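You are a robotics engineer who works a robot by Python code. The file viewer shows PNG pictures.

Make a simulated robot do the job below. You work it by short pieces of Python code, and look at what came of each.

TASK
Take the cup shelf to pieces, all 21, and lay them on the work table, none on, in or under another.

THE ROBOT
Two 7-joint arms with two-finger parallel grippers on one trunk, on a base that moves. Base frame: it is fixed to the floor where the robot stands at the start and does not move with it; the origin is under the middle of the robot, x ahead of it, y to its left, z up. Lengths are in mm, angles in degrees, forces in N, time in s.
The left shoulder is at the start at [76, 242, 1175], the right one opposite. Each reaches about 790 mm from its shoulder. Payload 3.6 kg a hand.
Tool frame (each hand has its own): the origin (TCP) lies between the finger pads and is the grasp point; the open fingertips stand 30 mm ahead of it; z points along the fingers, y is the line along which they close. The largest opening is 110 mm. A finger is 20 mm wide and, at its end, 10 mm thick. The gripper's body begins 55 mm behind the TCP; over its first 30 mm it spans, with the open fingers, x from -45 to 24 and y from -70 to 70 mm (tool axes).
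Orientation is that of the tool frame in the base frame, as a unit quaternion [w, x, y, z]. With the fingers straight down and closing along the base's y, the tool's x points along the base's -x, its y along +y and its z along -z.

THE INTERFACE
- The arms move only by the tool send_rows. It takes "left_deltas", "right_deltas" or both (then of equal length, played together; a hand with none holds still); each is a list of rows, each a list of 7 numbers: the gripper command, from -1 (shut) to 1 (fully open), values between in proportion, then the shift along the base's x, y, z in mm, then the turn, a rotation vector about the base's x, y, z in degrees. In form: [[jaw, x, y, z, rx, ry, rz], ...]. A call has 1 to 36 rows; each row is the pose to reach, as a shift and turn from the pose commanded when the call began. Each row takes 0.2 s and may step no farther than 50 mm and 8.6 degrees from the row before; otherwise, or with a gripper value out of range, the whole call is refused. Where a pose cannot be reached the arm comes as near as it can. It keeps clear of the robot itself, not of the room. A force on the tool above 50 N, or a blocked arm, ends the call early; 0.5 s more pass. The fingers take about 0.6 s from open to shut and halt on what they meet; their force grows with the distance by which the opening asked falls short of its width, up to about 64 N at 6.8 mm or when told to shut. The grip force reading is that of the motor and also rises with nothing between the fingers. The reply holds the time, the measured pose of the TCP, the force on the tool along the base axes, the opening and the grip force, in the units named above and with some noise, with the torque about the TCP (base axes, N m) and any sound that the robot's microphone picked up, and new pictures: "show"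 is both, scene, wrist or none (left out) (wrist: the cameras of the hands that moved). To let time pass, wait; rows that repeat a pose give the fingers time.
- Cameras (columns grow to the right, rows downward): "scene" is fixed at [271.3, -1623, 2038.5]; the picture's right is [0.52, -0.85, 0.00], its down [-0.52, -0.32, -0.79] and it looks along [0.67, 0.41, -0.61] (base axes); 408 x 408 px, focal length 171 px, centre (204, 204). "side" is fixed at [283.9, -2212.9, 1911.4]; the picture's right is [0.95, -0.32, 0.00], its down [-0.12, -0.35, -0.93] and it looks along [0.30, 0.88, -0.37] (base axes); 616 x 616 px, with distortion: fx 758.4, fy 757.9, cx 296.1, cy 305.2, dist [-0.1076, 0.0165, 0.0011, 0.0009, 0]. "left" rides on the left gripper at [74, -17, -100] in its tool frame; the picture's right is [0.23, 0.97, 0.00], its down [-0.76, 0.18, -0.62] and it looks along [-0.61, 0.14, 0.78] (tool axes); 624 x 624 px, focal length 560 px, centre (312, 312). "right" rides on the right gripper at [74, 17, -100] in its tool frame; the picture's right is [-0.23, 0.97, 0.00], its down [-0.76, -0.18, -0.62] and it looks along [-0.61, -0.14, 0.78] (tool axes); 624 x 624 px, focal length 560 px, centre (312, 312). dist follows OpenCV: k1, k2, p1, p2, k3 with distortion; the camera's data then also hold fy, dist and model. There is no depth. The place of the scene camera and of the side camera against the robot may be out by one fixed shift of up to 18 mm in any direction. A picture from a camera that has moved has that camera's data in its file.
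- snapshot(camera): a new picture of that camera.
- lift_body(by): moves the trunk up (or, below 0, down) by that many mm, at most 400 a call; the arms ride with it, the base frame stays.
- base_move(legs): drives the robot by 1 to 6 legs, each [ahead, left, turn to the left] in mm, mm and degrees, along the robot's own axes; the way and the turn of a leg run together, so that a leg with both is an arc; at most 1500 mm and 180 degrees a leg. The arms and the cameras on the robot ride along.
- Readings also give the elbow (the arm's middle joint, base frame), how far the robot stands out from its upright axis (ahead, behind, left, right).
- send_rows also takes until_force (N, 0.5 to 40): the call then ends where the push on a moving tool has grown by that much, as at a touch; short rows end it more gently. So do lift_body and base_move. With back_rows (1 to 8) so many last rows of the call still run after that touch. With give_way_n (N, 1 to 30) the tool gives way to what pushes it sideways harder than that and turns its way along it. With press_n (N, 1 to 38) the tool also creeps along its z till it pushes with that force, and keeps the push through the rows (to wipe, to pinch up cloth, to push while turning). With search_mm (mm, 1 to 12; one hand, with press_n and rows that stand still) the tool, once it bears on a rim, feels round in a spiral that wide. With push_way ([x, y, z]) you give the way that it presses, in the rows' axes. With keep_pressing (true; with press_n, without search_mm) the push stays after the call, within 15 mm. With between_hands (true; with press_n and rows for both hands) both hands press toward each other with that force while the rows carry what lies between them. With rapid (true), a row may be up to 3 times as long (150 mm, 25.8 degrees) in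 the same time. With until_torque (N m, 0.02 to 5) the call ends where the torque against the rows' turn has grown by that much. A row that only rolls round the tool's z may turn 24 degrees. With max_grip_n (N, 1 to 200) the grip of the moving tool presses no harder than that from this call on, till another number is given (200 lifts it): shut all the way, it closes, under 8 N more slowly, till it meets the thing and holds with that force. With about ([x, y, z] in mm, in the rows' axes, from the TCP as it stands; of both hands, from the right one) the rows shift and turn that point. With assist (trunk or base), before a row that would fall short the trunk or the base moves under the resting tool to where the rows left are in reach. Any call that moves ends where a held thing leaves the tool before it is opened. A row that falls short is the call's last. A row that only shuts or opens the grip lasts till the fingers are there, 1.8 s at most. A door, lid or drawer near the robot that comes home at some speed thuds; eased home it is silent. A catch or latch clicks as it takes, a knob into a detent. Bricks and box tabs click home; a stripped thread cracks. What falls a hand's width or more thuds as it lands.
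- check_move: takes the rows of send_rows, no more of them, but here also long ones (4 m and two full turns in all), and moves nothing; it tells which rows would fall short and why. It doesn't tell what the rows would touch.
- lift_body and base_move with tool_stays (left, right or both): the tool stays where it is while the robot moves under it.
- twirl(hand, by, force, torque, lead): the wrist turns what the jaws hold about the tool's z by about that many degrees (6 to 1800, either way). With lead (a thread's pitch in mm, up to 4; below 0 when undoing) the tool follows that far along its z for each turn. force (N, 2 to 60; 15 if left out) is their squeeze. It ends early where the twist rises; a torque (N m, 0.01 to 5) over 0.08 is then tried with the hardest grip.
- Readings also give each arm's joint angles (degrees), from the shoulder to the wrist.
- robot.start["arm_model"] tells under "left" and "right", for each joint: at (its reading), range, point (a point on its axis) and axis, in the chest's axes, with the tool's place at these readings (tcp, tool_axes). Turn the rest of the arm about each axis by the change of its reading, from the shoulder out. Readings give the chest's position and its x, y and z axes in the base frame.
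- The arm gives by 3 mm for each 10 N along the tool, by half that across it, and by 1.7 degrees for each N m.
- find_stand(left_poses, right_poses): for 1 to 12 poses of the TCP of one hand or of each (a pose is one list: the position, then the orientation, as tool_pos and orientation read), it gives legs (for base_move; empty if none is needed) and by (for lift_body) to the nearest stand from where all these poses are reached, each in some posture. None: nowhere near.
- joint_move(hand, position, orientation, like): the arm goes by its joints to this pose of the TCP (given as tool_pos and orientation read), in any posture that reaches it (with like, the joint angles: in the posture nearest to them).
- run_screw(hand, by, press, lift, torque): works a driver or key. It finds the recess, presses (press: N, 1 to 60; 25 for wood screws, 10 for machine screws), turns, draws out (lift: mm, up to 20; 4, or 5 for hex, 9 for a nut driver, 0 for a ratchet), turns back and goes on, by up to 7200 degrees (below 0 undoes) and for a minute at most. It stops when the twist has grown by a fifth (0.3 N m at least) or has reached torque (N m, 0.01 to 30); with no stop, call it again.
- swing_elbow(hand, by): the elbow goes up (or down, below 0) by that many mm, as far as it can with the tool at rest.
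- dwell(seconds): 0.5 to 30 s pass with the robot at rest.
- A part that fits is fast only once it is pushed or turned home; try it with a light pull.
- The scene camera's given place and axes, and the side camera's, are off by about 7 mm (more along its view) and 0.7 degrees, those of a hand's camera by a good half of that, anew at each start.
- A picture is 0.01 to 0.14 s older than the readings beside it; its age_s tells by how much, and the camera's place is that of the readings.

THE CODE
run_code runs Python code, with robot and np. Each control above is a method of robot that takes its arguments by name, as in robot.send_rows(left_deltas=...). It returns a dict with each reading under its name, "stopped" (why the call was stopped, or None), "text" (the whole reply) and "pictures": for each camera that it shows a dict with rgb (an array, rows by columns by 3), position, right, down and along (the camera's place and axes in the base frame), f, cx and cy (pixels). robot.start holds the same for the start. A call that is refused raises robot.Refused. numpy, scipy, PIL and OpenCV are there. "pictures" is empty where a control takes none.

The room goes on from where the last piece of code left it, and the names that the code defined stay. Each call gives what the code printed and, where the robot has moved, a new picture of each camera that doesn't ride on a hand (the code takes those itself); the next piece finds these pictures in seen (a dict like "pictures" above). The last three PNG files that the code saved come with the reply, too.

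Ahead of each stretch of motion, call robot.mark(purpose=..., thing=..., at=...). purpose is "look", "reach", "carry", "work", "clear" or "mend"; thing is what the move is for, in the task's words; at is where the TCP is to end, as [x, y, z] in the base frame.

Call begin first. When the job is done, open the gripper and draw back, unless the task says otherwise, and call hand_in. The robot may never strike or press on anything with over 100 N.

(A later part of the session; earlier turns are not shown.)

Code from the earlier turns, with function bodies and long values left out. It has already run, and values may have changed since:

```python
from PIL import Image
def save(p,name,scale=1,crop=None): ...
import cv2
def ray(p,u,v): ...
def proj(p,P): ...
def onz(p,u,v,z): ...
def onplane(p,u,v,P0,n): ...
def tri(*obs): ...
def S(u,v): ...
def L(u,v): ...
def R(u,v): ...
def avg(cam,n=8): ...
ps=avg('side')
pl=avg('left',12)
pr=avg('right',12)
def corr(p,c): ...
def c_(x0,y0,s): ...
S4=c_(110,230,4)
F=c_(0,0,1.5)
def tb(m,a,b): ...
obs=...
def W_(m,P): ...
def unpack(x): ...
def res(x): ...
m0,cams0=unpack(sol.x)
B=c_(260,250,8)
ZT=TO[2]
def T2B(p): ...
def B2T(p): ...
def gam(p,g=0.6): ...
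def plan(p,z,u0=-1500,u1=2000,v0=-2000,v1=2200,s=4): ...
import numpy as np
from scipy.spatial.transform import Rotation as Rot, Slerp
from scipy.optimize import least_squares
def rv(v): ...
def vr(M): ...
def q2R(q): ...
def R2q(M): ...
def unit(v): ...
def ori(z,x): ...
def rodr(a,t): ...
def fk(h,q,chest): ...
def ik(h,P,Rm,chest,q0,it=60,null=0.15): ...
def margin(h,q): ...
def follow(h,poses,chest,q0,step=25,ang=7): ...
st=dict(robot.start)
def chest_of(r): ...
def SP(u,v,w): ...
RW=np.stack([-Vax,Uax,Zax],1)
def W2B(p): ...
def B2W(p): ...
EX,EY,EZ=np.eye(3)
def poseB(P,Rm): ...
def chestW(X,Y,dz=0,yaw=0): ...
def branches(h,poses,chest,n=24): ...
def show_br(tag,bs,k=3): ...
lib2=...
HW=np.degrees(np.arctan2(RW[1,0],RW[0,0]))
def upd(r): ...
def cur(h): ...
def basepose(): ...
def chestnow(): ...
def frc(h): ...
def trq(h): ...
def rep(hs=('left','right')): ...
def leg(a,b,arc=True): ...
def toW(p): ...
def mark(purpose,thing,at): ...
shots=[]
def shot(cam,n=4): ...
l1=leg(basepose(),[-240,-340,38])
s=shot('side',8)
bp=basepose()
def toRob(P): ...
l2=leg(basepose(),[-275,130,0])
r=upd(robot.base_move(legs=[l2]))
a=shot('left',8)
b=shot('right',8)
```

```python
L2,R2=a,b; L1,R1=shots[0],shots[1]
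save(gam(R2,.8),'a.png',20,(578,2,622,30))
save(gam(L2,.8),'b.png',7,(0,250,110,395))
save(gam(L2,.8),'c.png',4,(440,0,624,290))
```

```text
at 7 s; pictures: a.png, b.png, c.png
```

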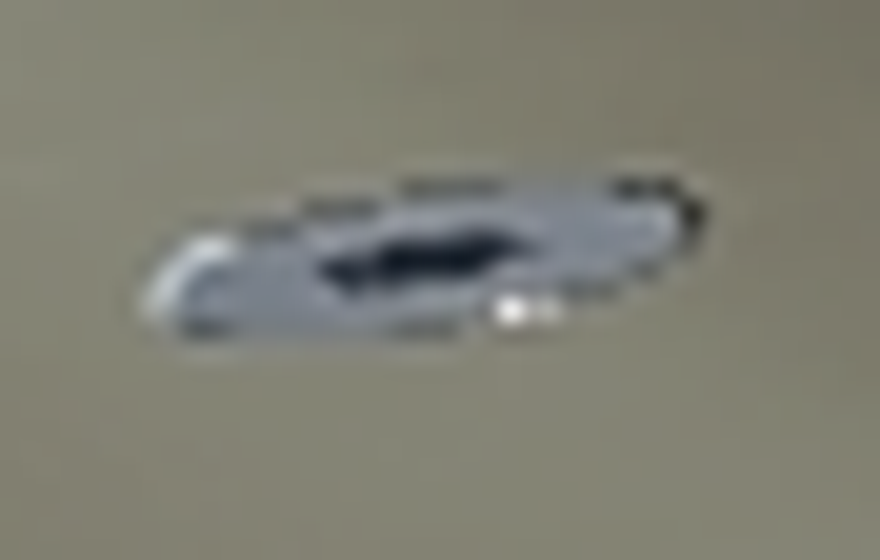

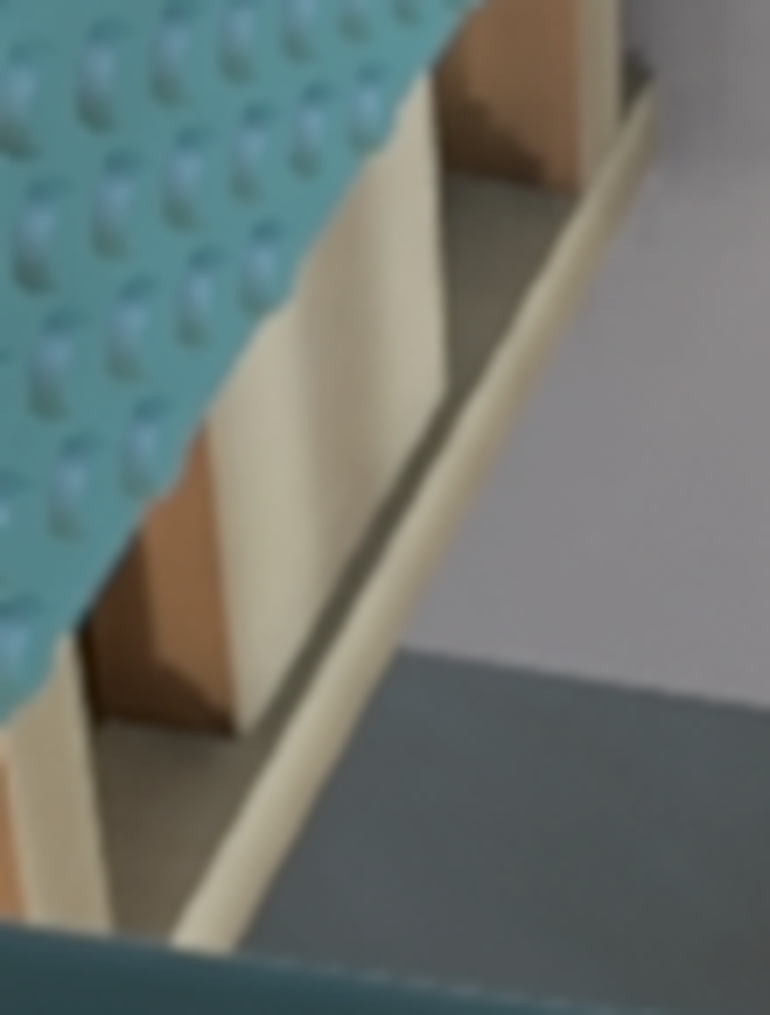

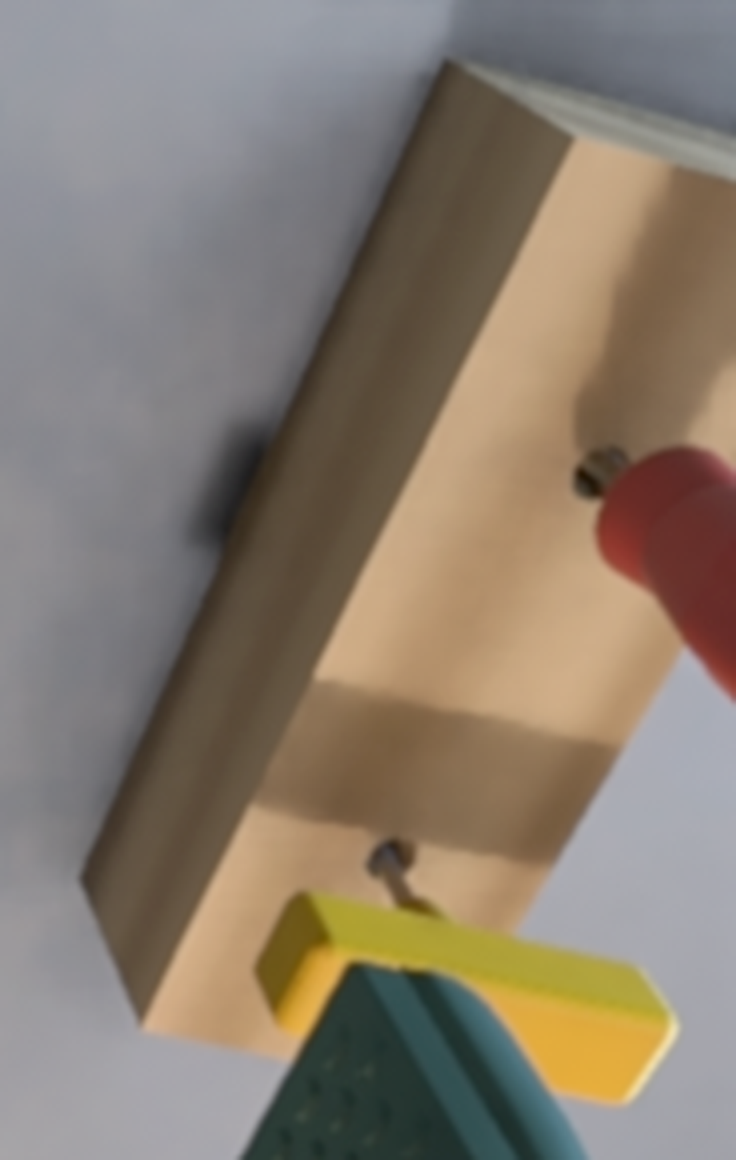

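```python
pos=[]
for i in range(8):
    p=robot.snapshot(camera='left')['pictures']['left']; pos.append(np.r_[p['position'],p['along']*1000])
print(np.array(pos).std(0), np.array(pos).mean(0))
for p in (L2,R2):
    t,Rm=p['tool']
    print(p['cam'],'cam in tool',Rm.T@(p['position']-t),[ (Rm.T@p[k]).round(3).tolist() for k in('right','down','along')])
    print([ (proj(p,t+Rm@np.array([x,y,30.]))*1.5+.75).round(0).tolist() for y in(-55,55) for x in(10,-10)])
save(gam(L2,.7),'a.png',8,(30,120,130,240)); save(gam(L2,.7),'b.png',8,(480,220,580,340))
im=np.hstack([cv2.resize(gam(R2,.7)['rgb'][240:340,60:150],None,fx=8,fy=8,interpolation=cv2.INTER_CUBIC),cv2.resize(gam(R2,.7)['rgb'][150:250,510:600],None,fx=8,fy=8,interpolation=cv2.INTER_CUBIC)]); Image.fromarray(im).save('c.png')
```

```text
[0. 0. 0. 0. 0. 0.] [ 828.7  337.7 1301.8  336.7 -523.1 -783. ]
left cam in tool [  73.4  -16.6 -101. ] [[0.228, 0.974, 0.003], [-0.76, 0.18, -0.624], [-0.608, 0.14, 0.781]]
[[149.0, 218.0], [150.0, 325.0], [778.0, 353.0], [732.0, 440.0]]
right cam in tool [  74.7   17.8 -101.9] [[-0.226, 0.974, 0.0], [-0.763, -0.177, -0.622], [-0.606, -0.141, 0.783]]
[[159.0, 360.0], [205.0, 446.0], [780.0, 228.0], [781.0, 334.0]]
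at 7 s; pictures: a.png, b.png, c.png
```

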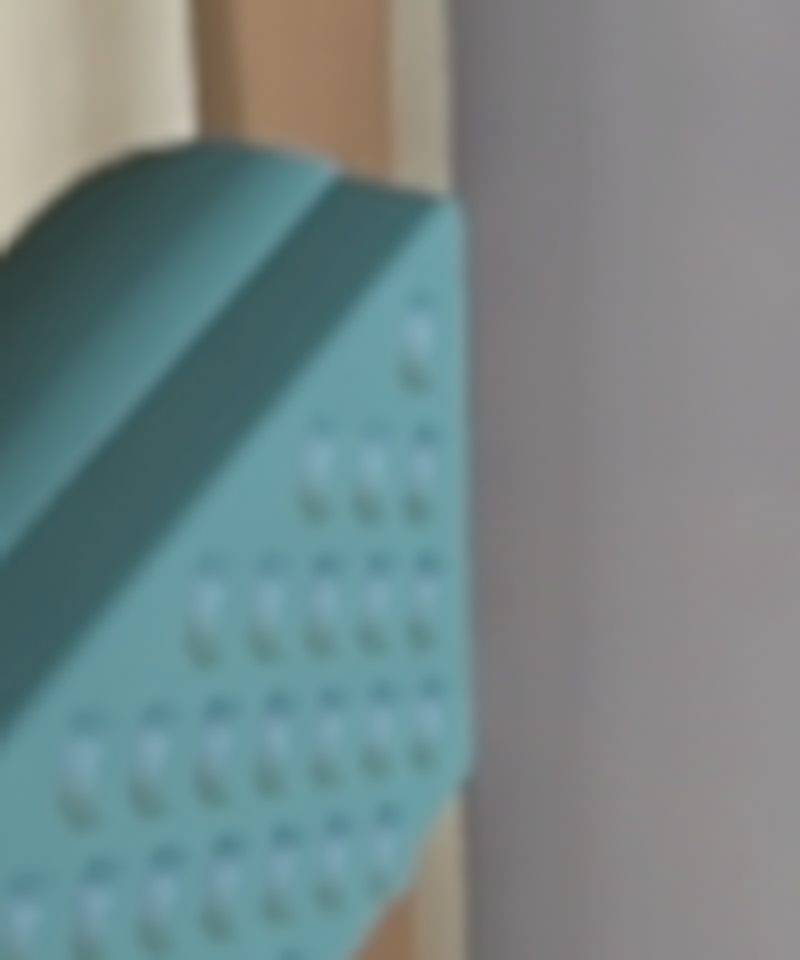

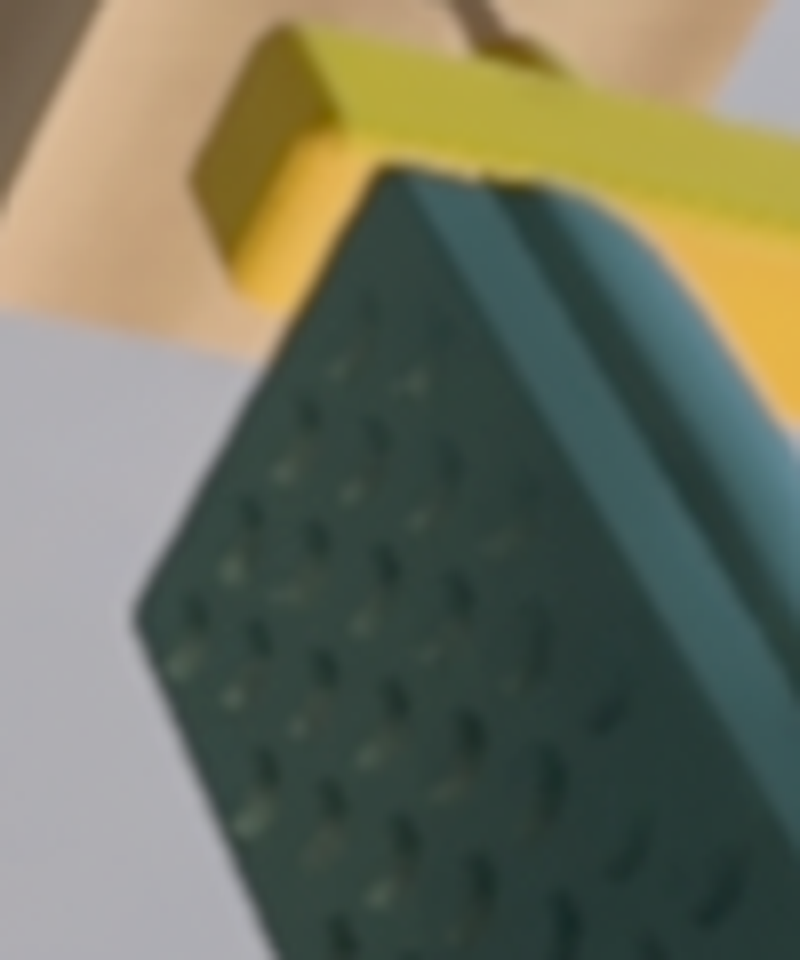

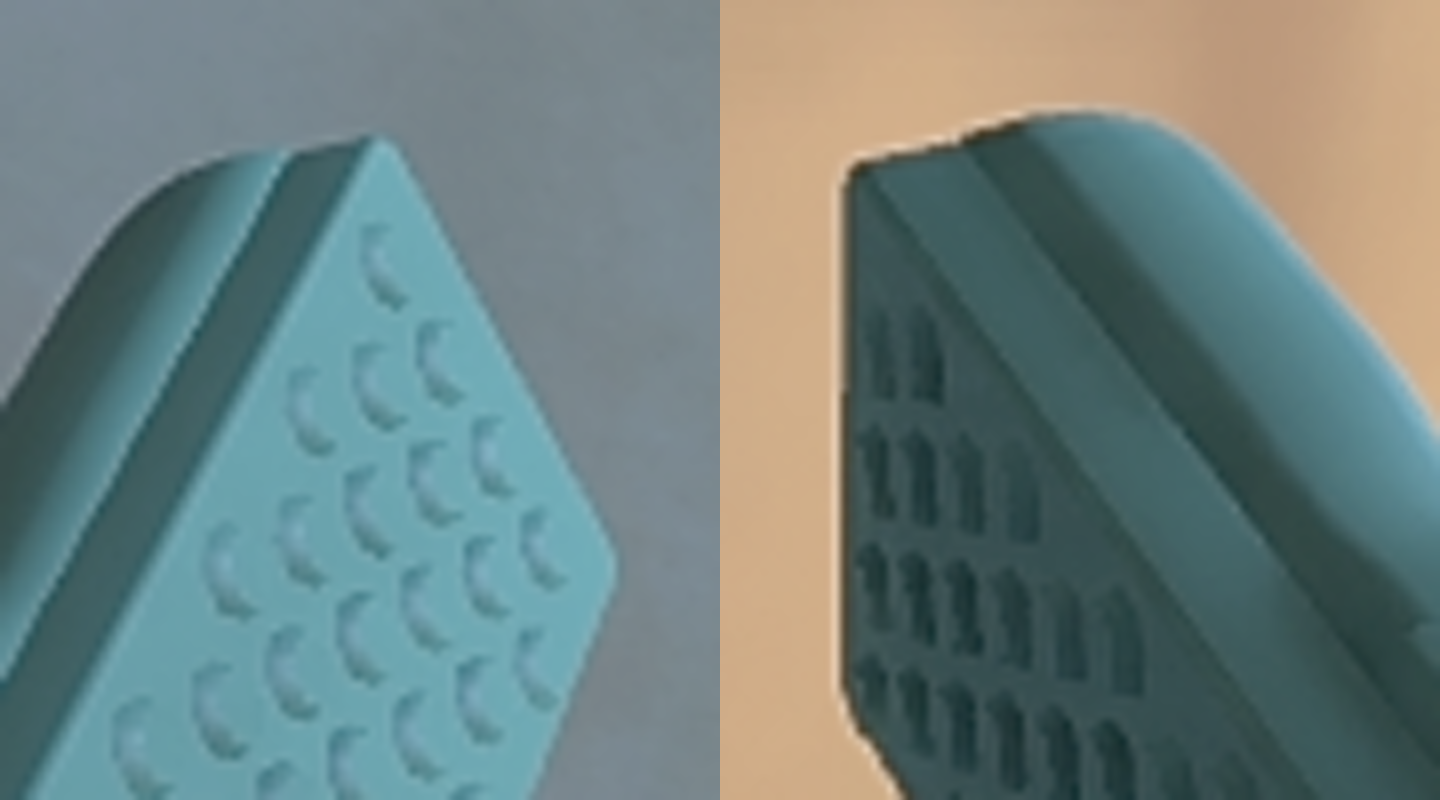

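```python
# given mounts (mean over readings)
def camR(p): return Rot.from_matrix(np.stack([p['right'],p['down'],p['along']],1)).as_matrix()
L0=toW(pl); L0['cam']='left'; R0=toW(pr); R0['cam']='right'
L0['tool']=(B2W(robot.start['left_tool_pos']),RW.T@q2R(robot.start['left_orientation'])); R0['tool']=(B2W(robot.start['right_tool_pos']),RW.T@q2R(robot.start['right_orientation']))
for grp in((L0,L1,L2),(R0,R1,R2)):
    print(np.mean([p['tool'][1].T@(p['position']-p['tool'][0]) for p in grp],0), np.mean([p['tool'][1].T@camR(p) for p in grp],0).T.round(4).tolist())
def mount(h):
    s=-1 if h=='left' else 1
    al=unit([-.6055,-s*.1405,.7833]); rt=unit([-s*.226,.974,0]); rt=unit(rt-al*(rt@al))
    return np.array([74,s*17.2,-100.7]),np.stack([rt,np.cross(al,rt),al],1)
MNT={h:mount(h) for h in('left','right')}
def tool_of(p):
    t,Rm=MNT[p['cam']]; Rt=camR(p)@Rm.T; return p['position']-Rt@t,Rt
CAL={'left':np.zeros(6),'right':np.zeros(6)}
def cal(p,c=None):
    if p['cam'] not in CAL: return p
    c=CAL[p['cam']] if c is None else c
    t,Rt=tool_of(p); return corr(p,np.r_[Rt@c[:3],Rt@c[3:]])
S0=toW(ps); S0['cam']='side'
P0=dict(x0=524,y0=17,z0=0,th=90.2,W=330,D=160,H=250,t=16,zt=208,zb=30,s1u=80,s1w=200,s2u=80,s2w=24,s3u=146,s3w=133,ins=3,insb=3,ru=154,r0=80,r1=150,
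        tx=0,ty=0,tW=637,tth=0,fz=30,fw=10,fy=55,hx=24,hy=25,hz=-70,bx=181,by=535,bl=186,bw=72,bh=60,bth=0,kx=327,ky=571,dx=227,dy=571,khx=327,khy=571,kz0=100,kz1=120,kl=40,kw=10,kth=0)
nm=list(P0)
def sh(m,u,v,w): return np.array([m['x0'],m['y0'],m['z0']])+rv([0,0,m['th']])@np.array([u,v,w])
def tbl(m,a): return np.array([m['tx'],m['ty'],m['z0']])+rv([0,0,m['tth']])@np.array([a,0,0])
def blk(m,a,b,c): return np.array([m['bx'],m['by'],m['z0']])+rv([0,0,m['bth']])@np.array([a*m['bl'],b*m['bw'],c*m['bh']])
def hnd(m,a,b,c): return np.array([m['khx'],m['khy'],m['kz1'] if c else m['kz0']])+rv([0,0,m['kth']])@np.array([a*m['kw'],b*m['kl'],0])
Lc=c_(0,250,7); Lk=c_(440,0,4)
OB=[]
def O(p,f,uv,s=0.6): OB.append((p,f,np.array(uv,float),s))
for k,f,uv in obs[:27]:
    O({'s':S0,'l':L0,'r':R0}[k],(lambda f:lambda m:sh(m,*f(m)))(f),uv)
O(L0,lambda m:tbl(m,0),F(725,27),1); O(R0,lambda m:tbl(m,m['tW']),F(419,396),1); O(R1,lambda m:tbl(m,m['tW']),F(458,609),1); O(R2,lambda m:tbl(m,m['tW']),F(631,591),1)
O(S0,lambda m:tbl(m,0),S4(63,428),1); O(S0,lambda m:tbl(m,m['tW']),S4(446,697),1)
O(L1,lambda m:sh(m,0,m['W'],0),F(66,45),1); O(L1,lambda m:sh(m,m['D'],m['W'],0),F(287,258),1); O(L1,lambda m:sh(m,m['D'],m['W'],m['H']),F(182,523),1); O(L1,lambda m:sh(m,m['D'],m['W']-m['t'],m['H']),F(158,542),1)
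O(L1,lambda m:sh(m,m['s2u'],m['W'],m['s2w']),c_(100,100,12)(200,188)); O(L1,lambda m:sh(m,m['s3u'],m['W'],m['s3w']),F(226,352),1)
O(R1,lambda m:sh(m,0,m['W'],0),F(821,112),1); O(R1,lambda m:sh(m,0,m['W']-m['t'],0),F(804,137),1); O(R1,lambda m:sh(m,0,0,0),F(538,520),1.5)
O(R2,lambda m:sh(m,0,m['W'],m['H']),F(649,138),1); O(R2,lambda m:sh(m,0,m['W']-m['t'],m['H']),F(654,197),1); O(R2,lambda m:sh(m,m['s1u'],m['W'],m['s1w']),c_(578,2,20)(425,260))
O(L2,lambda m:sh(m,m['D'],m['t'],0),Lc(655,70),1); O(L2,lambda m:sh(m,m['ru'],m['t'],m['r1']),Lc(243,738)); O(L2,lambda m:sh(m,m['ru'],m['t'],m['r0']),Lc(446,392)); O(L2,lambda m:sh(m,m['D']-m['insb'],m['t'],m['zb']),Lc(583,192))
O(L2,lambda m:blk(m,0,0,0),Lk(447,60)); O(L2,lambda m:blk(m,0,0,1),Lk(573,137)); O(L2,lambda m:blk(m,1,0,0),Lk(80,878)); O(L2,lambda m:blk(m,1,0,1),Lk(143,1028))
O(L1,lambda m:blk(m,0,0,0),F(612,566),1); O(L1,lambda m:blk(m,0,0,1),F(622,628),1); O(L1,lambda m:blk(m,0,1,0),F(656,608),1.5)
for a_,uv in(((0,0,0),B(113,528)),((1,0,0),B(360,647)),((1,1,0),B(478,606)),((0,0,1),B(110,395)),((1,0,1),B(361,503)),((1,1,1),B(474,470))): O(S0,(lambda a_:lambda m:blk(m,*a_))(a_),uv)
O(L2,lambda m:np.array([m['kx'],m['ky'],m['z0']+m['bh']]),Lk(390,858)); O(L2,lambda m:np.array([m['dx'],m['dy'],m['z0']+m['bh']]),Lk(600,472))
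for a_,uv in(((-1,-1,0),Lk(303,890)),((1,-1,0),Lk(254,970)),((1,-1,1),Lk(281,1035)),((-1,-1,1),Lk(333,945)),((-1,1,0),Lk(640,964)),((-1,1,1),Lk(682,1023)),((1,1,1),Lk(630,1107))): O(L2,(lambda a_:lambda m:hnd(m,*a_))(a_),uv,1)
for a_,uv in(((1,-1,0),B(290,395)),((1,-1,1),B(290,355)),((1,1,0),B(423,352)),((1,1,1),B(422,307)),((-1,-1,1),B(270,344))): O(S0,(lambda a_:lambda m:hnd(m,*a_))(a_),uv,.7)
def tl(p,f): t,Rt=tool_of(p); return lambda m:t+Rt@np.array(f(m))
for p,sx,sy,uv in((L2,1,-1,c_(30,120,8)(462,192)),(L2,-1,-1,c_(30,120,8)(474,775)),(L2,1,1,c_(480,220,8)(385,158)),(L2,-1,1,c_(480,220,8)(130,615)),
    (R2,1,-1,c_(60,240,8)(382,128)),(R2,-1,-1,c_(60,240,8)(622,570)),(R2,1,1,c_(510,150,8)(128,160)),(R2,-1,1,c_(510,150,8)(126,700))):
    O(p,tl(p,(lambda sx,sy:lambda m:(sx*m['fw'],sy*m['fy'],m['fz']))(sx,sy)),uv,.7)
for p,sy,uv in((L2,-1,F(158,701)),(L2,1,F(881,799)),(R2,-1,F(107,811)),(R2,1,F(746,726))):
    O(p,tl(p,(lambda sy:lambda m:(m['hx'],sy*m['hy'],m['hz']))(sy)),uv,1.5)
def unp(x): n=len(nm); return dict(zip(nm,x)),{'left':x[n:n+6],'right':x[n+6:n+12],'side':x[n+12:n+18]}
def res2(x,split=False):
    m,c=unp(x); r=[]; cache={}
    for p,f,uv,s in OB:
        if id(p) not in cache: cache[id(p)]=corr(p,c['side']) if p['cam']=='side' else cal(p,c[p['cam']])
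        r.append((proj(cache[id(p)],f(m))-uv)/s)
    if split: return np.array(r)
    pri=np.r_[c['left']/[3,3,3,.4,.4,.4],c['right']/[3,3,3,.4,.4,.4],c['side']/[12,12,12,.5,.5,.5],(m['fz']-30)/.5,(m['fy']-55)/.5,(m['fw']-10)/.5,(m['hx']-24)/3]
    return np.r_[np.ravel(r),pri]
sol=least_squares(res2,np.r_[[P0[k] for k in nm],np.zeros(18)],loss='soft_l1')
m1,c1=unp(sol.x); print({k:round(float(v),1) for k,v in m1.items()}); print({k:v.round(2).tolist() for k,v in c1.items()}); print(res2(sol.x,True).T)
```

```text
[  73.8  -16.6 -100.7] [[0.2265, 0.974, 0.0016], [-0.7617, 0.1781, -0.6229], [-0.607, 0.1399, 0.7823]]
[  73.3   17.3 -101.1] [[-0.2264, 0.974, 0.0001], [-0.7625, -0.1772, -0.6223], [-0.6061, -0.141, 0.7828]]
{'x0': 524.5, 'y0': 18.3, 'z0': -0.7, 'th': 90.2, 'W': 331.3, 'D': 158.5, 'H': 248.6, 't': 15.5, 'zt': 208.1, 'zb': 29.9, 's1u': 79.6, 's1w': 202.2, 's2u': 79.3, 's2w': 27.4, 's3u': 146.5, 's3w': 131.4, 'ins': 2.1, 'insb': 1.3, 'ru': 154.0, 'r0': 78.3, 'r1': 147.1, 'tx': 0.3, 'ty': 0.6, 'tW': 635.5, 'tth': 0.1, 'fz': 29.9, 'fw': 9.8, 'fy': 56.0, 'hx': 23.3, 'hy': 25.2, 'hz': -64.6, 'bx': 184.7, 'by': 533.1, 'bl': 188.8, 'bw': 68.9, 'bh': 67.7, 'bth': 0.3, 'kx': 321.4, 'ky': 568.4, 'dx': 236.4, 'dy': 568.4, 'khx': 322.7, 'khy': 566.4, 'kz0': 111.2, 'kz1': 132.5, 'kl': 36.7, 'kw': 9.9, 'kth': -0.4}
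{'left': [-2.8, 0.96, 3.75, 0.05, -0.1, -0.1], 'right': [4.73, 0.08, 0.23, -0.09, 0.03, -0.17], 'side': [5.53, 1.86, -8.44, -0.43, 0.24, 0.23]}
[[-1.2 -0.3  0.8 -0.6  0.3  0.2  0.4  0.7  0.   0.2 -0.7 -1.8 -1.2 -0.6  0.6  0.8 -0.2 -0.5 -0.4  0.7  0.8 -0.4  0.8 -0.7 -0.1 -0.5 -0.1 -0.1  1.5 -0.2 -0.2
  -0.  -0.3  3.3  0.9  0.2 -0.1  0.3  0.   0.9 -0.1 -0.2 -1.  -0.5 -0.5  0.2  0.5 -0.5  0.1 -0.5  0.3  0.6 -0.3 -0.4  0.6 -0.4 -0.2  0.1 -0.3 -0.2 -0.2  0.6
   0.  -0.  -0.9  0.1  0.7 -0.4  0.   0.6 -0.4  0.9  0.8 -0.3 -0.2 -0.4  0.3 -0.1  0.3 -0.   0.5 -0.2  0.4 -0.1  0.3 -0.1 -0.2  0.3]
 [-0.1  0.3 -0.1  0.7  0.6  0.6 -0.2  0.1 -1.1  0.2  0.1  1.9  2.1 -0.7  0.1  0.2 -1.3  0.8  0.3 -0.1 -1.6 -1.  -0.3 -0.2  0.4  0.2  0.5 -0.  -0.4  3.4  2.
  -1.1 -1.9 -1.9 -0.9  0.2 -0.4  0.7 -0.5 -0.3  1.1  4.3 -0.3 -1.1 -0.5  1.1  0.2 -0.3 -0.5 -0.7  0.7  0.4 -0.5 -0.4  0.2  0.4 -0.8 -0.3  0.4 -0.6  1.   0.4
  -0.  -0.  -0.5  0.9 -0.7  0.   0.3  0.1 -0.2 -0.3 -1.   1.   1.2 -1.2 -0.1 -0.  -1.8  0.3  0.3 -0.3  0.6  0.2 -0.1  0.1 -0.2  0.3]]
at 7 s; pictures: none, as the robot has not moved
```

```python
CAL['left']=c1['left']; CAL['right']=c1['right']
SIDE=corr(S0,c1['side'])
lib3=r'''
from scipy.interpolate import PchipInterpolator, CubicSpline
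def shot(cam,n=4):
    if cam=='side': p=dict(SIDE,rgb=avg(cam,n)['rgb']); p['cam']=cam; return p
    p=toW(avg(cam,n)); p['cam']=cam; p['tool']=tool_of(p); q=cal(p); q['raw']=p; shots.append(q); return q
def pose(h):
    p=toW(robot.snapshot(camera=h)['pictures'][h]); p['cam']=h; return tool_of(p)
def J(w): return float(np.clip(w/55.-1,-1,1))
jaw={'left':1.0,'right':1.0}
def curve(wps,n=400,smooth=True):
    # wps: list of (P,R,jaw); returns dense samples, waypoints at equal parameter steps
    k=len(wps); t=np.arange(k); s=np.linspace(0,k-1,n)
    P=np.array([w[0] for w in wps],float)
    Ps=np.stack([np.interp(s,t,P[:,i]) for i in range(3)],1)
    Rs=Slerp(t,Rot.from_matrix(np.array([w[1] for w in wps])))(s)
    js=np.interp(s,t,[w[2] for w in wps])
    return Ps,Rs,js
def plan(paths,v=42,w=7.5,blend=0.3,ramp=2.5):
    # paths: {hand:[(P,R,jaw),...]} incl. start, equal lengths; corners are blended
    from scipy.ndimage import gaussian_filter1d as gf
    k=len(next(iter(paths.values()))); n=100*(k-1)+1; D={}
    for h,wp in paths.items():
        Ps,Rs,js=curve(wp,n); Q=Rs.as_quat()
        for i in range(1,n):
            if Q[i]@Q[i-1]<0: Q[i]=-Q[i]
        D[h]=[Ps,Q,js]
    vv=np.interp(np.arange(n-1)//100,np.arange(k-1),v) if np.ndim(v) else v
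    def cost():
        c=np.full(n-1,1e-4)
        for Ps,Q,js in D.values():
            Rs=Rot.from_quat(Q)
            c=np.maximum(c,np.hypot(np.linalg.norm(np.diff(Ps,axis=0),axis=1)/vv,0)); c=np.maximum(c,np.degrees((Rs[1:]*Rs[:-1].inv()).magnitude())/w); c=np.maximum(c,np.abs(np.diff(js))/0.6)
        return np.r_[0,np.cumsum(c)]
    c=cost(); T=c[-1]; ramp=min(ramp,max(T,1.0)); N=max(int(np.ceil(T+ramp)),2)
    tt=np.linspace(0,N,N*20+1); sp=np.clip(np.minimum(tt,N-tt)/ramp,0,1); pr=np.r_[0,np.cumsum((sp[1:]+sp[:-1])/2)]; pr*=T/pr[-1]
    out={}
    for h,(Ps,Q,js) in D.items():
        A=np.c_[Ps,Q,js]; X=np.stack([np.interp(pr,c,A[:,i]) for i in range(8)],1)
        if blend>0 and k>2:
            X2=gf(np.vstack([2*X[0]-X[:0:-1],X,2*X[-1]-X[-2::-1]]),blend*60,axis=0)[len(X)-1:2*len(X)-1]; X[:,:7]=X2[:,:7]
        X=X[20::20]; out[h]=[(x[:3],Rot.from_quat(x[3:7]).as_matrix(),float(np.clip(x[7],-1,1))) for x in X]
    return out
def rows_of(tr,base):
    return [[j]+[float(x) for x in RW@(P-base[0])]+[float(x) for x in RW@vr(Rm@base[1].T)] for P,Rm,j in tr]
cmd={}
def start(h,tracked=False):
    p=cmd[h] if tracked and h in cmd else pose(h); return (p[0].copy(),p[1].copy(),jaw[h])
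def play(trs,bases,check=False,**kw):
    N=len(next(iter(trs.values()))); i=0; bases=dict(bases); r=None
    if check:
        idx=np.unique(np.linspace(0,N-1,min(N,36)).round().astype(int))
        return robot.check_move(**{h+'_deltas':rows_of([tr[i] for i in idx],bases[h]) for h,tr in trs.items()})['text']
    while i<N:
        m=N-i; m=int(np.ceil(m/np.ceil(m/36)))
        r=upd(robot.send_rows(**{h+'_deltas':rows_of(tr[i:i+m],bases[h]) for h,tr in trs.items()},**kw))
        for h,tr in trs.items(): bases[h]=tr[i+m-1]; cmd[h]=tr[i+m-1][:2]; jaw[h]=tr[i+m-1][2]
        if r['stopped']:
            for h in trs: cmd[h]=pose(h)
            print('STOP:',r['stopped']); break
        i+=m
    extra=[l for l in r['text'].split('\n') if not l.startswith(('left_','right_','clock','trunk','robot x','stands','chest'))]
    if extra: print(extra)
    return r
def fill(s,wps):
    out=[s]
    for x in wps:
        x=list(x)+[None]*(3-len(x)); out.append((out[-1][0] if x[0] is None else np.array(x[0],float),out[-1][1] if x[1] is None else x[1],out[-1][2] if x[2] is None else x[2]))
    return out
def prep(left=None,right=None,tracked=False,v=42,w=7.5,blend=0.3,ramp=2.5):
    paths={h:fill(start(h,tracked if isinstance(tracked,bool) else h in tracked),wp) for h,wp in(('left',left),('right',right)) if wp}
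    return plan(paths,v,w,blend,ramp),{h:p[0] for h,p in paths.items()}
def go(left=None,right=None,tracked=False,v=42,w=7.5,blend=0.3,ramp=2.5,**kw):
    trs,b=prep(left,right,tracked,v,w,blend,ramp); return play(trs,b,**kw)
def grip(left=None,right=None,n=1,**kw):
    a={}
    for h,j in(('left',left),('right',right)):
        if j is not None: a[h+'_deltas']=[[j,0,0,0,0,0,0]]*n; jaw[h]=j
    return upd(robot.send_rows(**a,**kw))
def boxpts(lo,hi,s=8):
    g=[np.linspace(a,b,max(2,int((b-a)/s)+1)) for a,b in zip(lo,hi)]; G=np.stack(np.meshgrid(*g,indexing='ij'),-1).reshape(-1,3)
    return G[(np.isclose(G,lo)|np.isclose(G,hi)).any(1)]
_th=np.linspace(0,2*np.pi,20,endpoint=False)
_wr=np.array([[42*np.cos(t),42*np.sin(t),z] for t in _th for z in np.arange(-235,-110,10)])
def handpts(h,w):
    s=-1 if h=='left' else 1
    f=np.vstack([boxpts([-10,w/2,5],[10,w/2+10,30],5),boxpts([-10,w/2,-55],[10,w/2+15,5],5)])
    return {'finger':np.vstack([f,f*[1,-1,1]]),'body':np.vstack([boxpts([-24,-70,-115],[24,70,-55]),boxpts([-48,-25,-125],[-24,25,-55]),_wr]),'cam':boxpts([60,s*17-22,-135],[105,s*17+22,-85])}
def sdf(P,box):
    c,Rm,hf=box; q=np.abs((P-c)@Rm)-hf; return np.linalg.norm(np.maximum(q,0),axis=1)+np.minimum(q.max(1),0)
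def bx(lo,hi,O=np.zeros(3),Rm=np.eye(3)): lo,hi=np.array(lo,float),np.array(hi,float); return (O+Rm@((lo+hi)/2),Rm,np.abs(hi-lo)/2)
def clear(h,tr,obst,qs=None,chest=None):
    best={}
    for i,(P,Rm,j) in enumerate(tr):
        parts={k:P+x@Rm.T for k,x in handpts(h,(j+1)*55).items()}
        off={k:0 for k in parts}
        if qs is not None:
            pts=fk(h,qs[i],chest)[2]; parts['arm']=np.linspace(pts[3],pts[5],25); off['arm']=50
        for k,X in parts.items():
            for n,b in obst.items():
                d=sdf(X,b).min()-off[k]
                if d<best.get((k,n),(1e9,))[0]: best[(k,n)]=(d,i)
    return [(k,round(float(d),1),i) for k,(d,i) in sorted(best.items(),key=lambda kv:kv[1][0])[:6] if d<60]
def boards(O,Rm,names=None):
    B_={'A':bx([0,315.5,0],[159,331,249],O,Rm),'B':bx([0,0,0],[159,15.5,249],O,Rm),'top':bx([2,15.5,192.5],[157.5,315.5,208],O,Rm),'bot':bx([2,15.5,14.5],[157.5,315.5,30],O,Rm),'rail':bx([138.5,15.5,78],[154,315.5,147.5],O,Rm)}
    return {k:v for k,v in B_.items() if names is None or k in names}
FIX={'table':bx([0,0,-25],[636,1170,-0.7]),'block':bx([184,533,0],[374,603,68]),'driver':bx([221,553,68],[251,583,210]),'box':bx([0,1015,0],[115,1150,75])}
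KEY={'key':bx([312,529,68],[333,604,133])}
'''
exec(lib3)
print(onplane(SIDE,*B(228,143),[236,568,0],EX))
SO_=np.array([m1['x0'],m1['y0'],m1['z0']]); SR_=rv([0,0,m1['th']])
chn=chestnow()
RL=ori(-SR_[:,0],EX); RR=ori(SR_[:,0],EX)
PL=SO_+SR_@[146,331.3-122,112.7]; PR=SO_+SR_@[37,331.3-122,200.3]; print(PL,PR)
for tgt in([280,300,330],[270,280,300],[250,330,360]):
    qt,e1,e2=ik('left',np.array(tgt,float),RL,chn,[73,25,-65,37,-52,96,-40]); q0=np.array(st['left_joint angles'])
    qs=[q0+(qt-q0)*f for f in np.linspace(0,1,30)]; tr=[fk('left',q,chn)[:2]+(1,) for q in qs]
    print(tgt,qt,e1,clear('left',tr,{**FIX,**KEY,**boards(SO_,SR_)},qs,chn)); print(np.array([t[0] for t in tr[::4]]).T)
```

```text
[236.  566.7 198.1]
[314.6 163.5 112. ] [315.1  54.5 199.6]
[280, 300, 330] [ 72.5  48.1 -55.2  80.3 -46.5  76.8  -9.9] 1.2710574864626038e-13 []
[[208.5 288.  370.2 424.5 433.2 401.5 349.4 293.7]
 [343.3 318.  307.6 309.  309.7 300.8 289.  294.1]
 [398.9 384.2 400.6 441.5 480.7 486.9 442.5 355.3]]
[270, 280, 300] [ 68.3  47.5 -55.6  83.8 -45.8  72.2 -10.9] 1.7053025658242404e-13 [(('arm', 'driver'), 49.7, 29)]
[[208.5 285.8 365.7 420.  430.7 400.3 346.1 285.2]
 [343.3 317.5 304.1 300.8 297.2 285.6 272.2 274.8]
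 [398.9 377.7 385.4 417.2 449.7 453.7 410.6 325.1]]
[250, 330, 360] [ 71.6  55.3 -51.8  87.4 -44.6  77.3  -6.5] 2.7847474288855413e-13 []
[[208.5 284.3 362.9 412.9 416.1 378.2 321.1 263.6]
 [343.3 320.4 313.6 320.7 328.1 324.7 316.4 323.5]
 [398.9 384.7 403.4 448.4 493.2 505.5 466.6 384.1]]
at 7 s; pictures: none, as the robot has not moved
```

```python
mark('reach','cup shelf',PL)
tgt=np.array([275,290,310.]); qt,_,_=ik('left',tgt,RL,chn,[73,25,-65,37,-52,96,-40])
pb=poseB(tgt,RL)
r=upd(robot.joint_move(hand='left',position=pb[:3],orientation=pb[3:],like=[float(x) for x in qt])); rep()
chn=chestnow()
pre_r=PR+[0,-105,0]; pre_l=PL+[0,75,0]
qt,_,_=ik('right',pre_r,RR,chn,[73,29,-50,46,-65,99,-28]); q0=np.array(st['right_joint angles'])
mid=[fk('right',q0+(qt-q0)*f,chn)[:2] for f in(.33,.66)]
wr=[(mid[0][0]+[0,-30,0],mid[0][1],J(90)),(mid[1][0]+[0,-35,0],mid[1][1],J(70)),(pre_r,RR,J(50))]
wl=[(tgt+(pre_l-tgt)*f,RL,J(110-16*f)) for f in(.33,.66,1)]
trs,bs=prep(wl,wr)
ob={**FIX,**KEY,**boards(SO_,SR_)}
for h in trs:
    qs,w,e=follow(h,[t[:2] for t in trs[h]],chn,st[h+'_joint angles']); print(h,len(qs),w,e,qs[-1],clear(h,trs[h],ob,qs,chn))
print(play(trs,bs,check=True))
save(shot('left'),'l.png',1.5)
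```

```text
t 12.5 stopped None base [-277.8  131.2   -0.1] chest [-220.7  129.1  374.6] {}
  left [275.9 289.6 310.6] z [0.001, -1.0, -0.003] x [1.0, 0.001, 0.002] F [ 0.1  0.1 -0.4] M [-0.01, 0.01, 0.0] w 110.1 g 0.0 q [ 77.  50. -66.  82. -37.  72. -15.]
  right [195.3 -30.3 368.8] z [-0.002, -0.001, -1.0] x [-1.0, 0.002, 0.002] F [-0.4 -0.1  0.1] M [-0.01, 0.01, 0.0] w 110.1 g 0.1 q [ 132.   34. -101.   96. -102.  118. -160.]
left 28 40.864454695805705 5.723553480466114e-13 [ 62.8  24.3 -62.4  42.9 -52.2  89.7 -43.7] [(('arm', 'driver'), 19.8, 10), (('finger', 'top'), 38.0, 24), (('body', 'key'), 38.4, 16), (('finger', 'rail'), 38.9, 26), (('arm', 'key'), 41.5, 20), (('finger', 'bot'), 42.2, 27)]
right 28 13.211128037915756 4.4623646521480485e-13 [ 69.3  37.2 -64.4  54.4 -48.1  91.8 -35.7] [(('finger', 'top'), 25.0, 20), (('finger', 'A'), 42.5, 17)]
every row is in reach
at 13 s; pictures: scene, side, l.png
```

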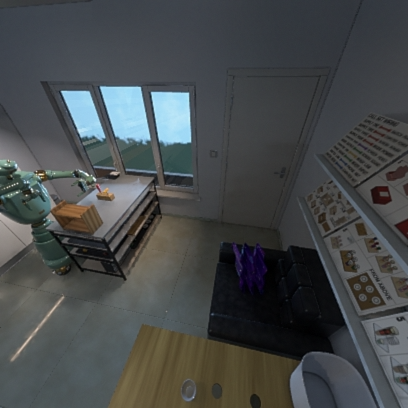

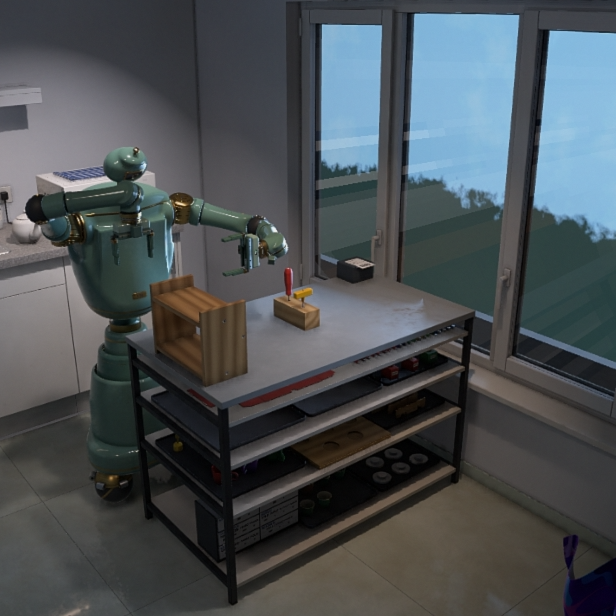

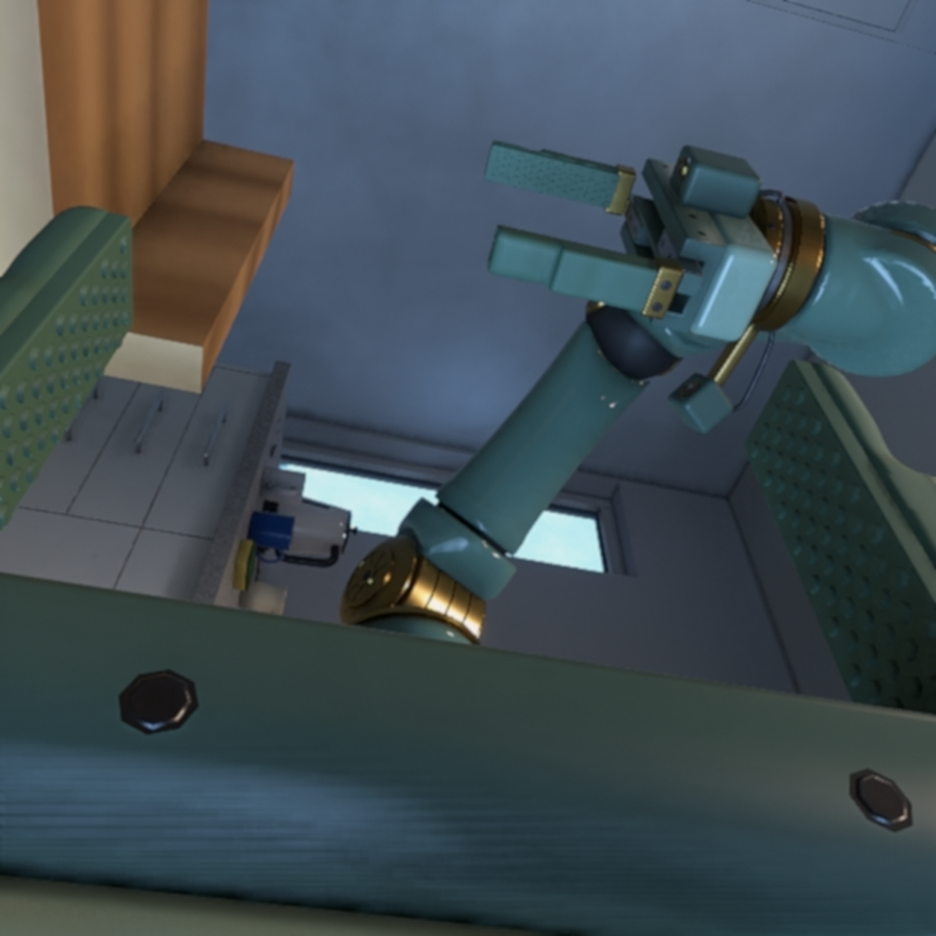

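```python
pre_l=PL+[0,60,0]
wl=[([285,232,265],RL,J(105)),([302,224,185],RL,J(98)),(pre_l,RL,J(94))]
wr=[(mid[0][0]+[0,-40,0],mid[0][1],J(90)),(mid[1][0]+[0,-45,0],mid[1][1],J(70)),(pre_r,RR,J(50))]
trs,bs=prep(wl,wr)
for h in trs:
    qs,w,e=follow(h,[t[:2] for t in trs[h]],chn,st[h+'_joint angles']); print(h,len(qs),w,e,qs[-1],clear(h,trs[h],ob,qs,chn))
c=play(trs,bs,check=True); print(c)
if 'every row' in c:
    play(trs,bs); rep()
def draw(p,segs,name,scale=1.5,crop=None,g=0.8,pts=None):
    im=gam(p,g)['rgb']; x0,y0=(crop[0],crop[1]) if crop else (0,0)
    if crop: im=im[crop[1]:crop[3],crop[0]:crop[2]]
    im=cv2.resize(im,None,fx=scale,fy=scale,interpolation=cv2.INTER_CUBIC)
    f=lambda uv:tuple(np.clip(((uv+.5-[x0,y0])*scale-.5)*16,-1e6,1e6).astype(int).tolist())
    for a,b in segs:
        X=np.linspace(a,b,12); X=X[(X-p['position'])@p['along']>20]
        if len(X)>1:
            uv=proj(p,X)
            for i in range(len(X)-1): cv2.line(im,f(uv[i]),f(uv[i+1]),(255,0,255),1,cv2.LINE_AA,4)
    for P in (pts if pts is not None else []): cv2.circle(im,f(proj(p,P)),3*16,(0,255,0),1,cv2.LINE_AA,4)
    Image.fromarray(im).save(name); return im
def edges(bs):
    out=[]
    for c,Rm,hf in bs:
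        for ax in range(3):
            for s1 in(-1,1):
                for s2 in(-1,1):
                    a=np.zeros(3); a[(ax+1)%3]=s1; a[(ax+2)%3]=s2; b=a.copy(); a[ax]=-1; b[ax]=1
                    out.append((c+Rm@(a*hf),c+Rm@(b*hf)))
    return out
a=shot('left'); b=shot('right'); E=edges(boards(SO_,SR_).values())
draw(a,E,'l.png'); draw(b,E,'r.png');
```

```text
left 28 41.75792639345568 6.020406803504785e-13 [ 62.7  23.2 -62.6  43.8 -51.6  87.3 -42.5] [(('finger', 'top'), 18.7, 23), (('finger', 'rail'), 22.1, 24), (('finger', 'bot'), 31.7, 27), (('body', 'table'), 42.7, 27), (('arm', 'driver'), 46.0, 12), (('finger', 'table'), 50.7, 27)]
right 28 13.185226876573608 4.670201778851085e-13 [ 69.4  37.2 -64.4  54.4 -48.1  91.8 -35.7] [(('finger', 'top'), 30.6, 20), (('finger', 'A'), 48.0, 17)]
every row is in reach
["left joints allow a turn about the tool's z of: [130.0, -240.0]", "right joints allow a turn about the tool's z of: [240.0, -140.0]"]
t 18.5 stopped None base [-277.7  131.3   -0.1] chest [-219.8  130.   373.6] {}
  left [317.9 224.4 110.3] z [0.004, -1.0, 0.006] x [1.0, 0.004, -0.001] F [ 0.2 -0.2  0.1] M [-0.02, -0.02, -0.01] w 95.1 g 0.2 q [ 65.  24. -70.  44. -44.  86. -45.]
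  right [316.  -51.6 198.8] z [-0.006, 1.0, 0.0] x [1.0, 0.006, -0.002] F [ 0.1 -0.4  0.3] M [-0.0, -0.03, -0.02] w 50.1 g 0.0 q [ 78.  40. -84.  56. -31.  89. -42.]
at 19 s; pictures: scene, side, l.png, r.png
```

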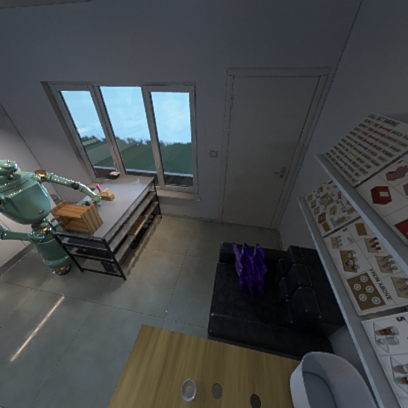

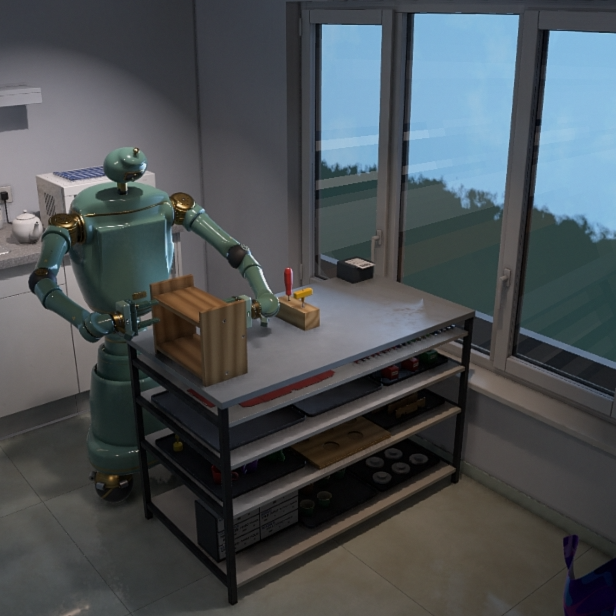

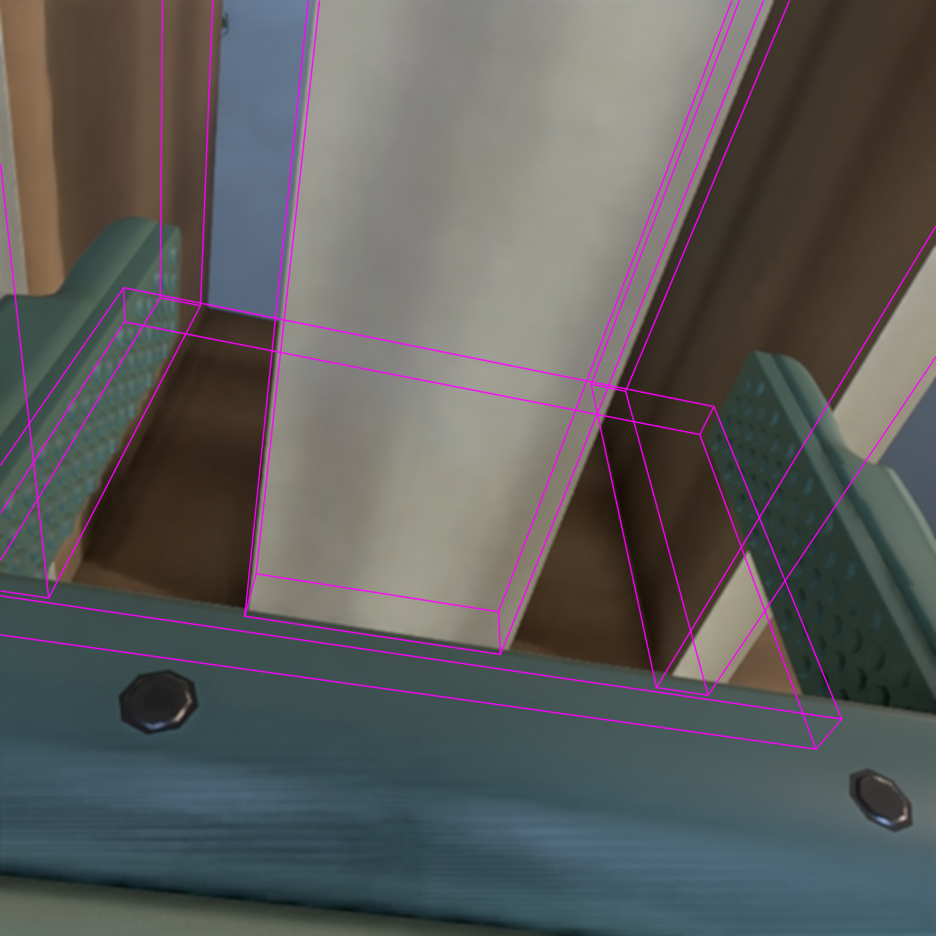

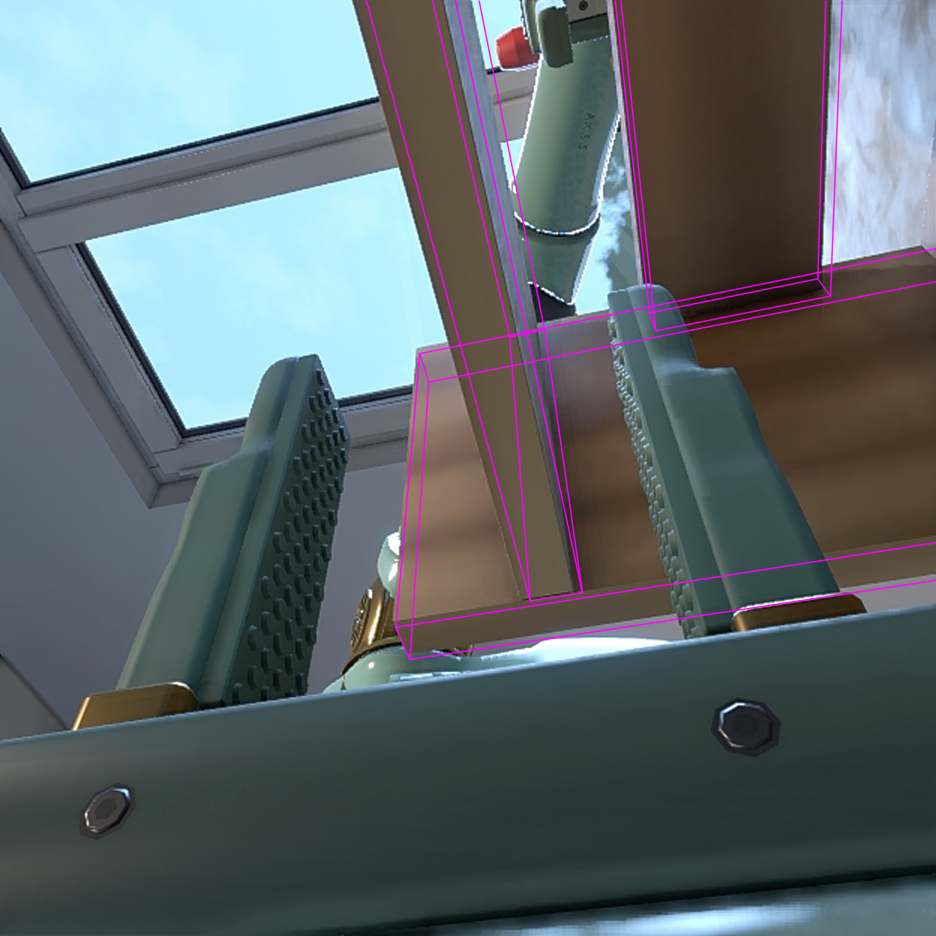

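```python
print(pose('left')[0],pose('right')[0],cur('left')[0],cur('right')[0])
Ua=SR_[:,0]
for uv in((521,600),(574,593),(354,0),(440,0)): print('top front',onplane(b,*F(*uv),SO_+Ua*2,Ua))
for uv in((248,609),(313,0),(509,649),(773,0)): print('rail',onplane(a,*F(*uv),SO_+Ua*154,Ua))
for uv in((653,316),(620,0),(822,270),(832,0)): print('rail R',onplane(b,*F(*uv),SO_+Ua*138.5,Ua))
La3,Ra3=a,b
```

```text
[314.2 223.3 112.4] [314.5 -49.7 200.9] [317.9 224.4 110.3] [316.  -51.6 198.8]
top front [210.1  19.  209.9]
top front [209.5  19.  194.2]
top front [370.5  19.7 209.4]
top front [367.   19.7 194.5]
rail [211.4 171.   78. ]
rail [356.  171.6  78. ]
rail [211.2 171.  148.6]
rail [372.5 171.7 148.2]
rail R [215.7 155.6 147.3]
rail R [332.3 156.  147.1]
rail R [220.9 155.6  81. ]
rail R [316.9 156.   80.5]
at 19 s; pictures: none, as the robot has not moved
```

```python
PL=np.array([314.6,163.5,113.3]); PR=np.array([315,55,202.])
mark('reach','cup shelf',PL)
go([(PL,RL,J(90))],[(PR,RR,J(34))],v=30); rep()
grip(-1,-1); rep()
print(pose('left')[0],pose('right')[0])
SO_=SO_+[0,0,0.7]
C0=SO_+SR_@[79.5,165.6,124.5]; C1=np.array([150,65+79.5,165.6+0.3])
def crank(hs,C0,frames):
    return {h:[(c+Rr@(hs[h][0]-C0),Rr@hs[h][1],None) for c,Rr in frames] for h in hs}
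fr=[(C0+[0,0,14],np.eye(3))]
for f in np.linspace(0,1,10)[1:]:
    th=90*f; c=C0+(C1-C0)*f; c[2]=165.6*np.sin(np.radians(th))+124.5*np.cos(np.radians(th))+16
    fr.append((c,rv([0,-th,0])))
hs={'left':(PL,RL),'right':(PR,RR)}
wp=crank(hs,C0,fr)
trs,bs=prep(wp['left'],wp['right'],tracked=True,v=28,w=5)
chn=chestnow()
for h in trs:
    qs,w,e=follow(h,[t[:2] for t in trs[h]],chn,st[h+'_joint angles']); print(h,len(qs),w,e,qs[-1],clear(h,trs[h],{**FIX,**KEY},qs,chn))
print(play(trs,bs,check=True))
```

```text
["left joints allow a turn about the tool's z of: [130.0, -240.0]", "right joints allow a turn about the tool's z of: [240.0, -150.0]"]
t 20.9 stopped None base [-277.7  131.3   -0.1] chest [-219.9  129.1  375.3] {}
  left [315.9 165.2 111.5] z [0.006, -1.0, -0.004] x [1.0, 0.006, 0.001] F [ 0.2  0.  -0.4] M [-0.02, 0.02, 0.0] w 89.6 g 0.1 q [ 65.  19. -70.  45. -43.  78. -41.]
  right [314.4  53.2 199.7] z [0.0, 1.0, -0.0] x [1.0, -0.0, 0.002] F [ 0.   0.6 -0.1] M [0.0, 0.0, 0.02] w 34.1 g 0.0 q [ 77.  32. -83.  62. -27.  71. -34.]
t 21.8 stopped None base [-277.7  131.3   -0.1] chest [-219.7  129.2  375.3] {}
  left [315.6 164.9 111.7] z [0.003, -1.0, -0.005] x [1.0, 0.003, 0.002] F [0.7 1.2 2.6] M [-0.04, -0.03, -0.25] w 69.7 g 64.1 q [ 65.  19. -70.  45. -43.  78. -40.]
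  right [314.1  53.  199.5] z [0.0, 1.0, -0.0] x [1.0, -0.0, 0.002] F [-0.8 -0.8  0.1] M [-0.03, 0.01, -0.07] w 15.9 g 64.2 q [ 77.  32. -83.  62. -27.  71. -34.]
[315.2 164.4 112.6] [313.7  54.3 200.9]
left 22 42.37517924505003 6.584551053957999e-13 [  34.4   42.2  -44.8   99.5  -58.2   59.8 -107.1] [(('body', 'table'), 51.1, 0)]
right 22 24.63499329826169 4.896514120521196e-13 [ 28.   44.5 -52.3 117.8 -61.4  39.9 -97.2] []
every row is in reach
at 22 s; pictures: scene, side
```

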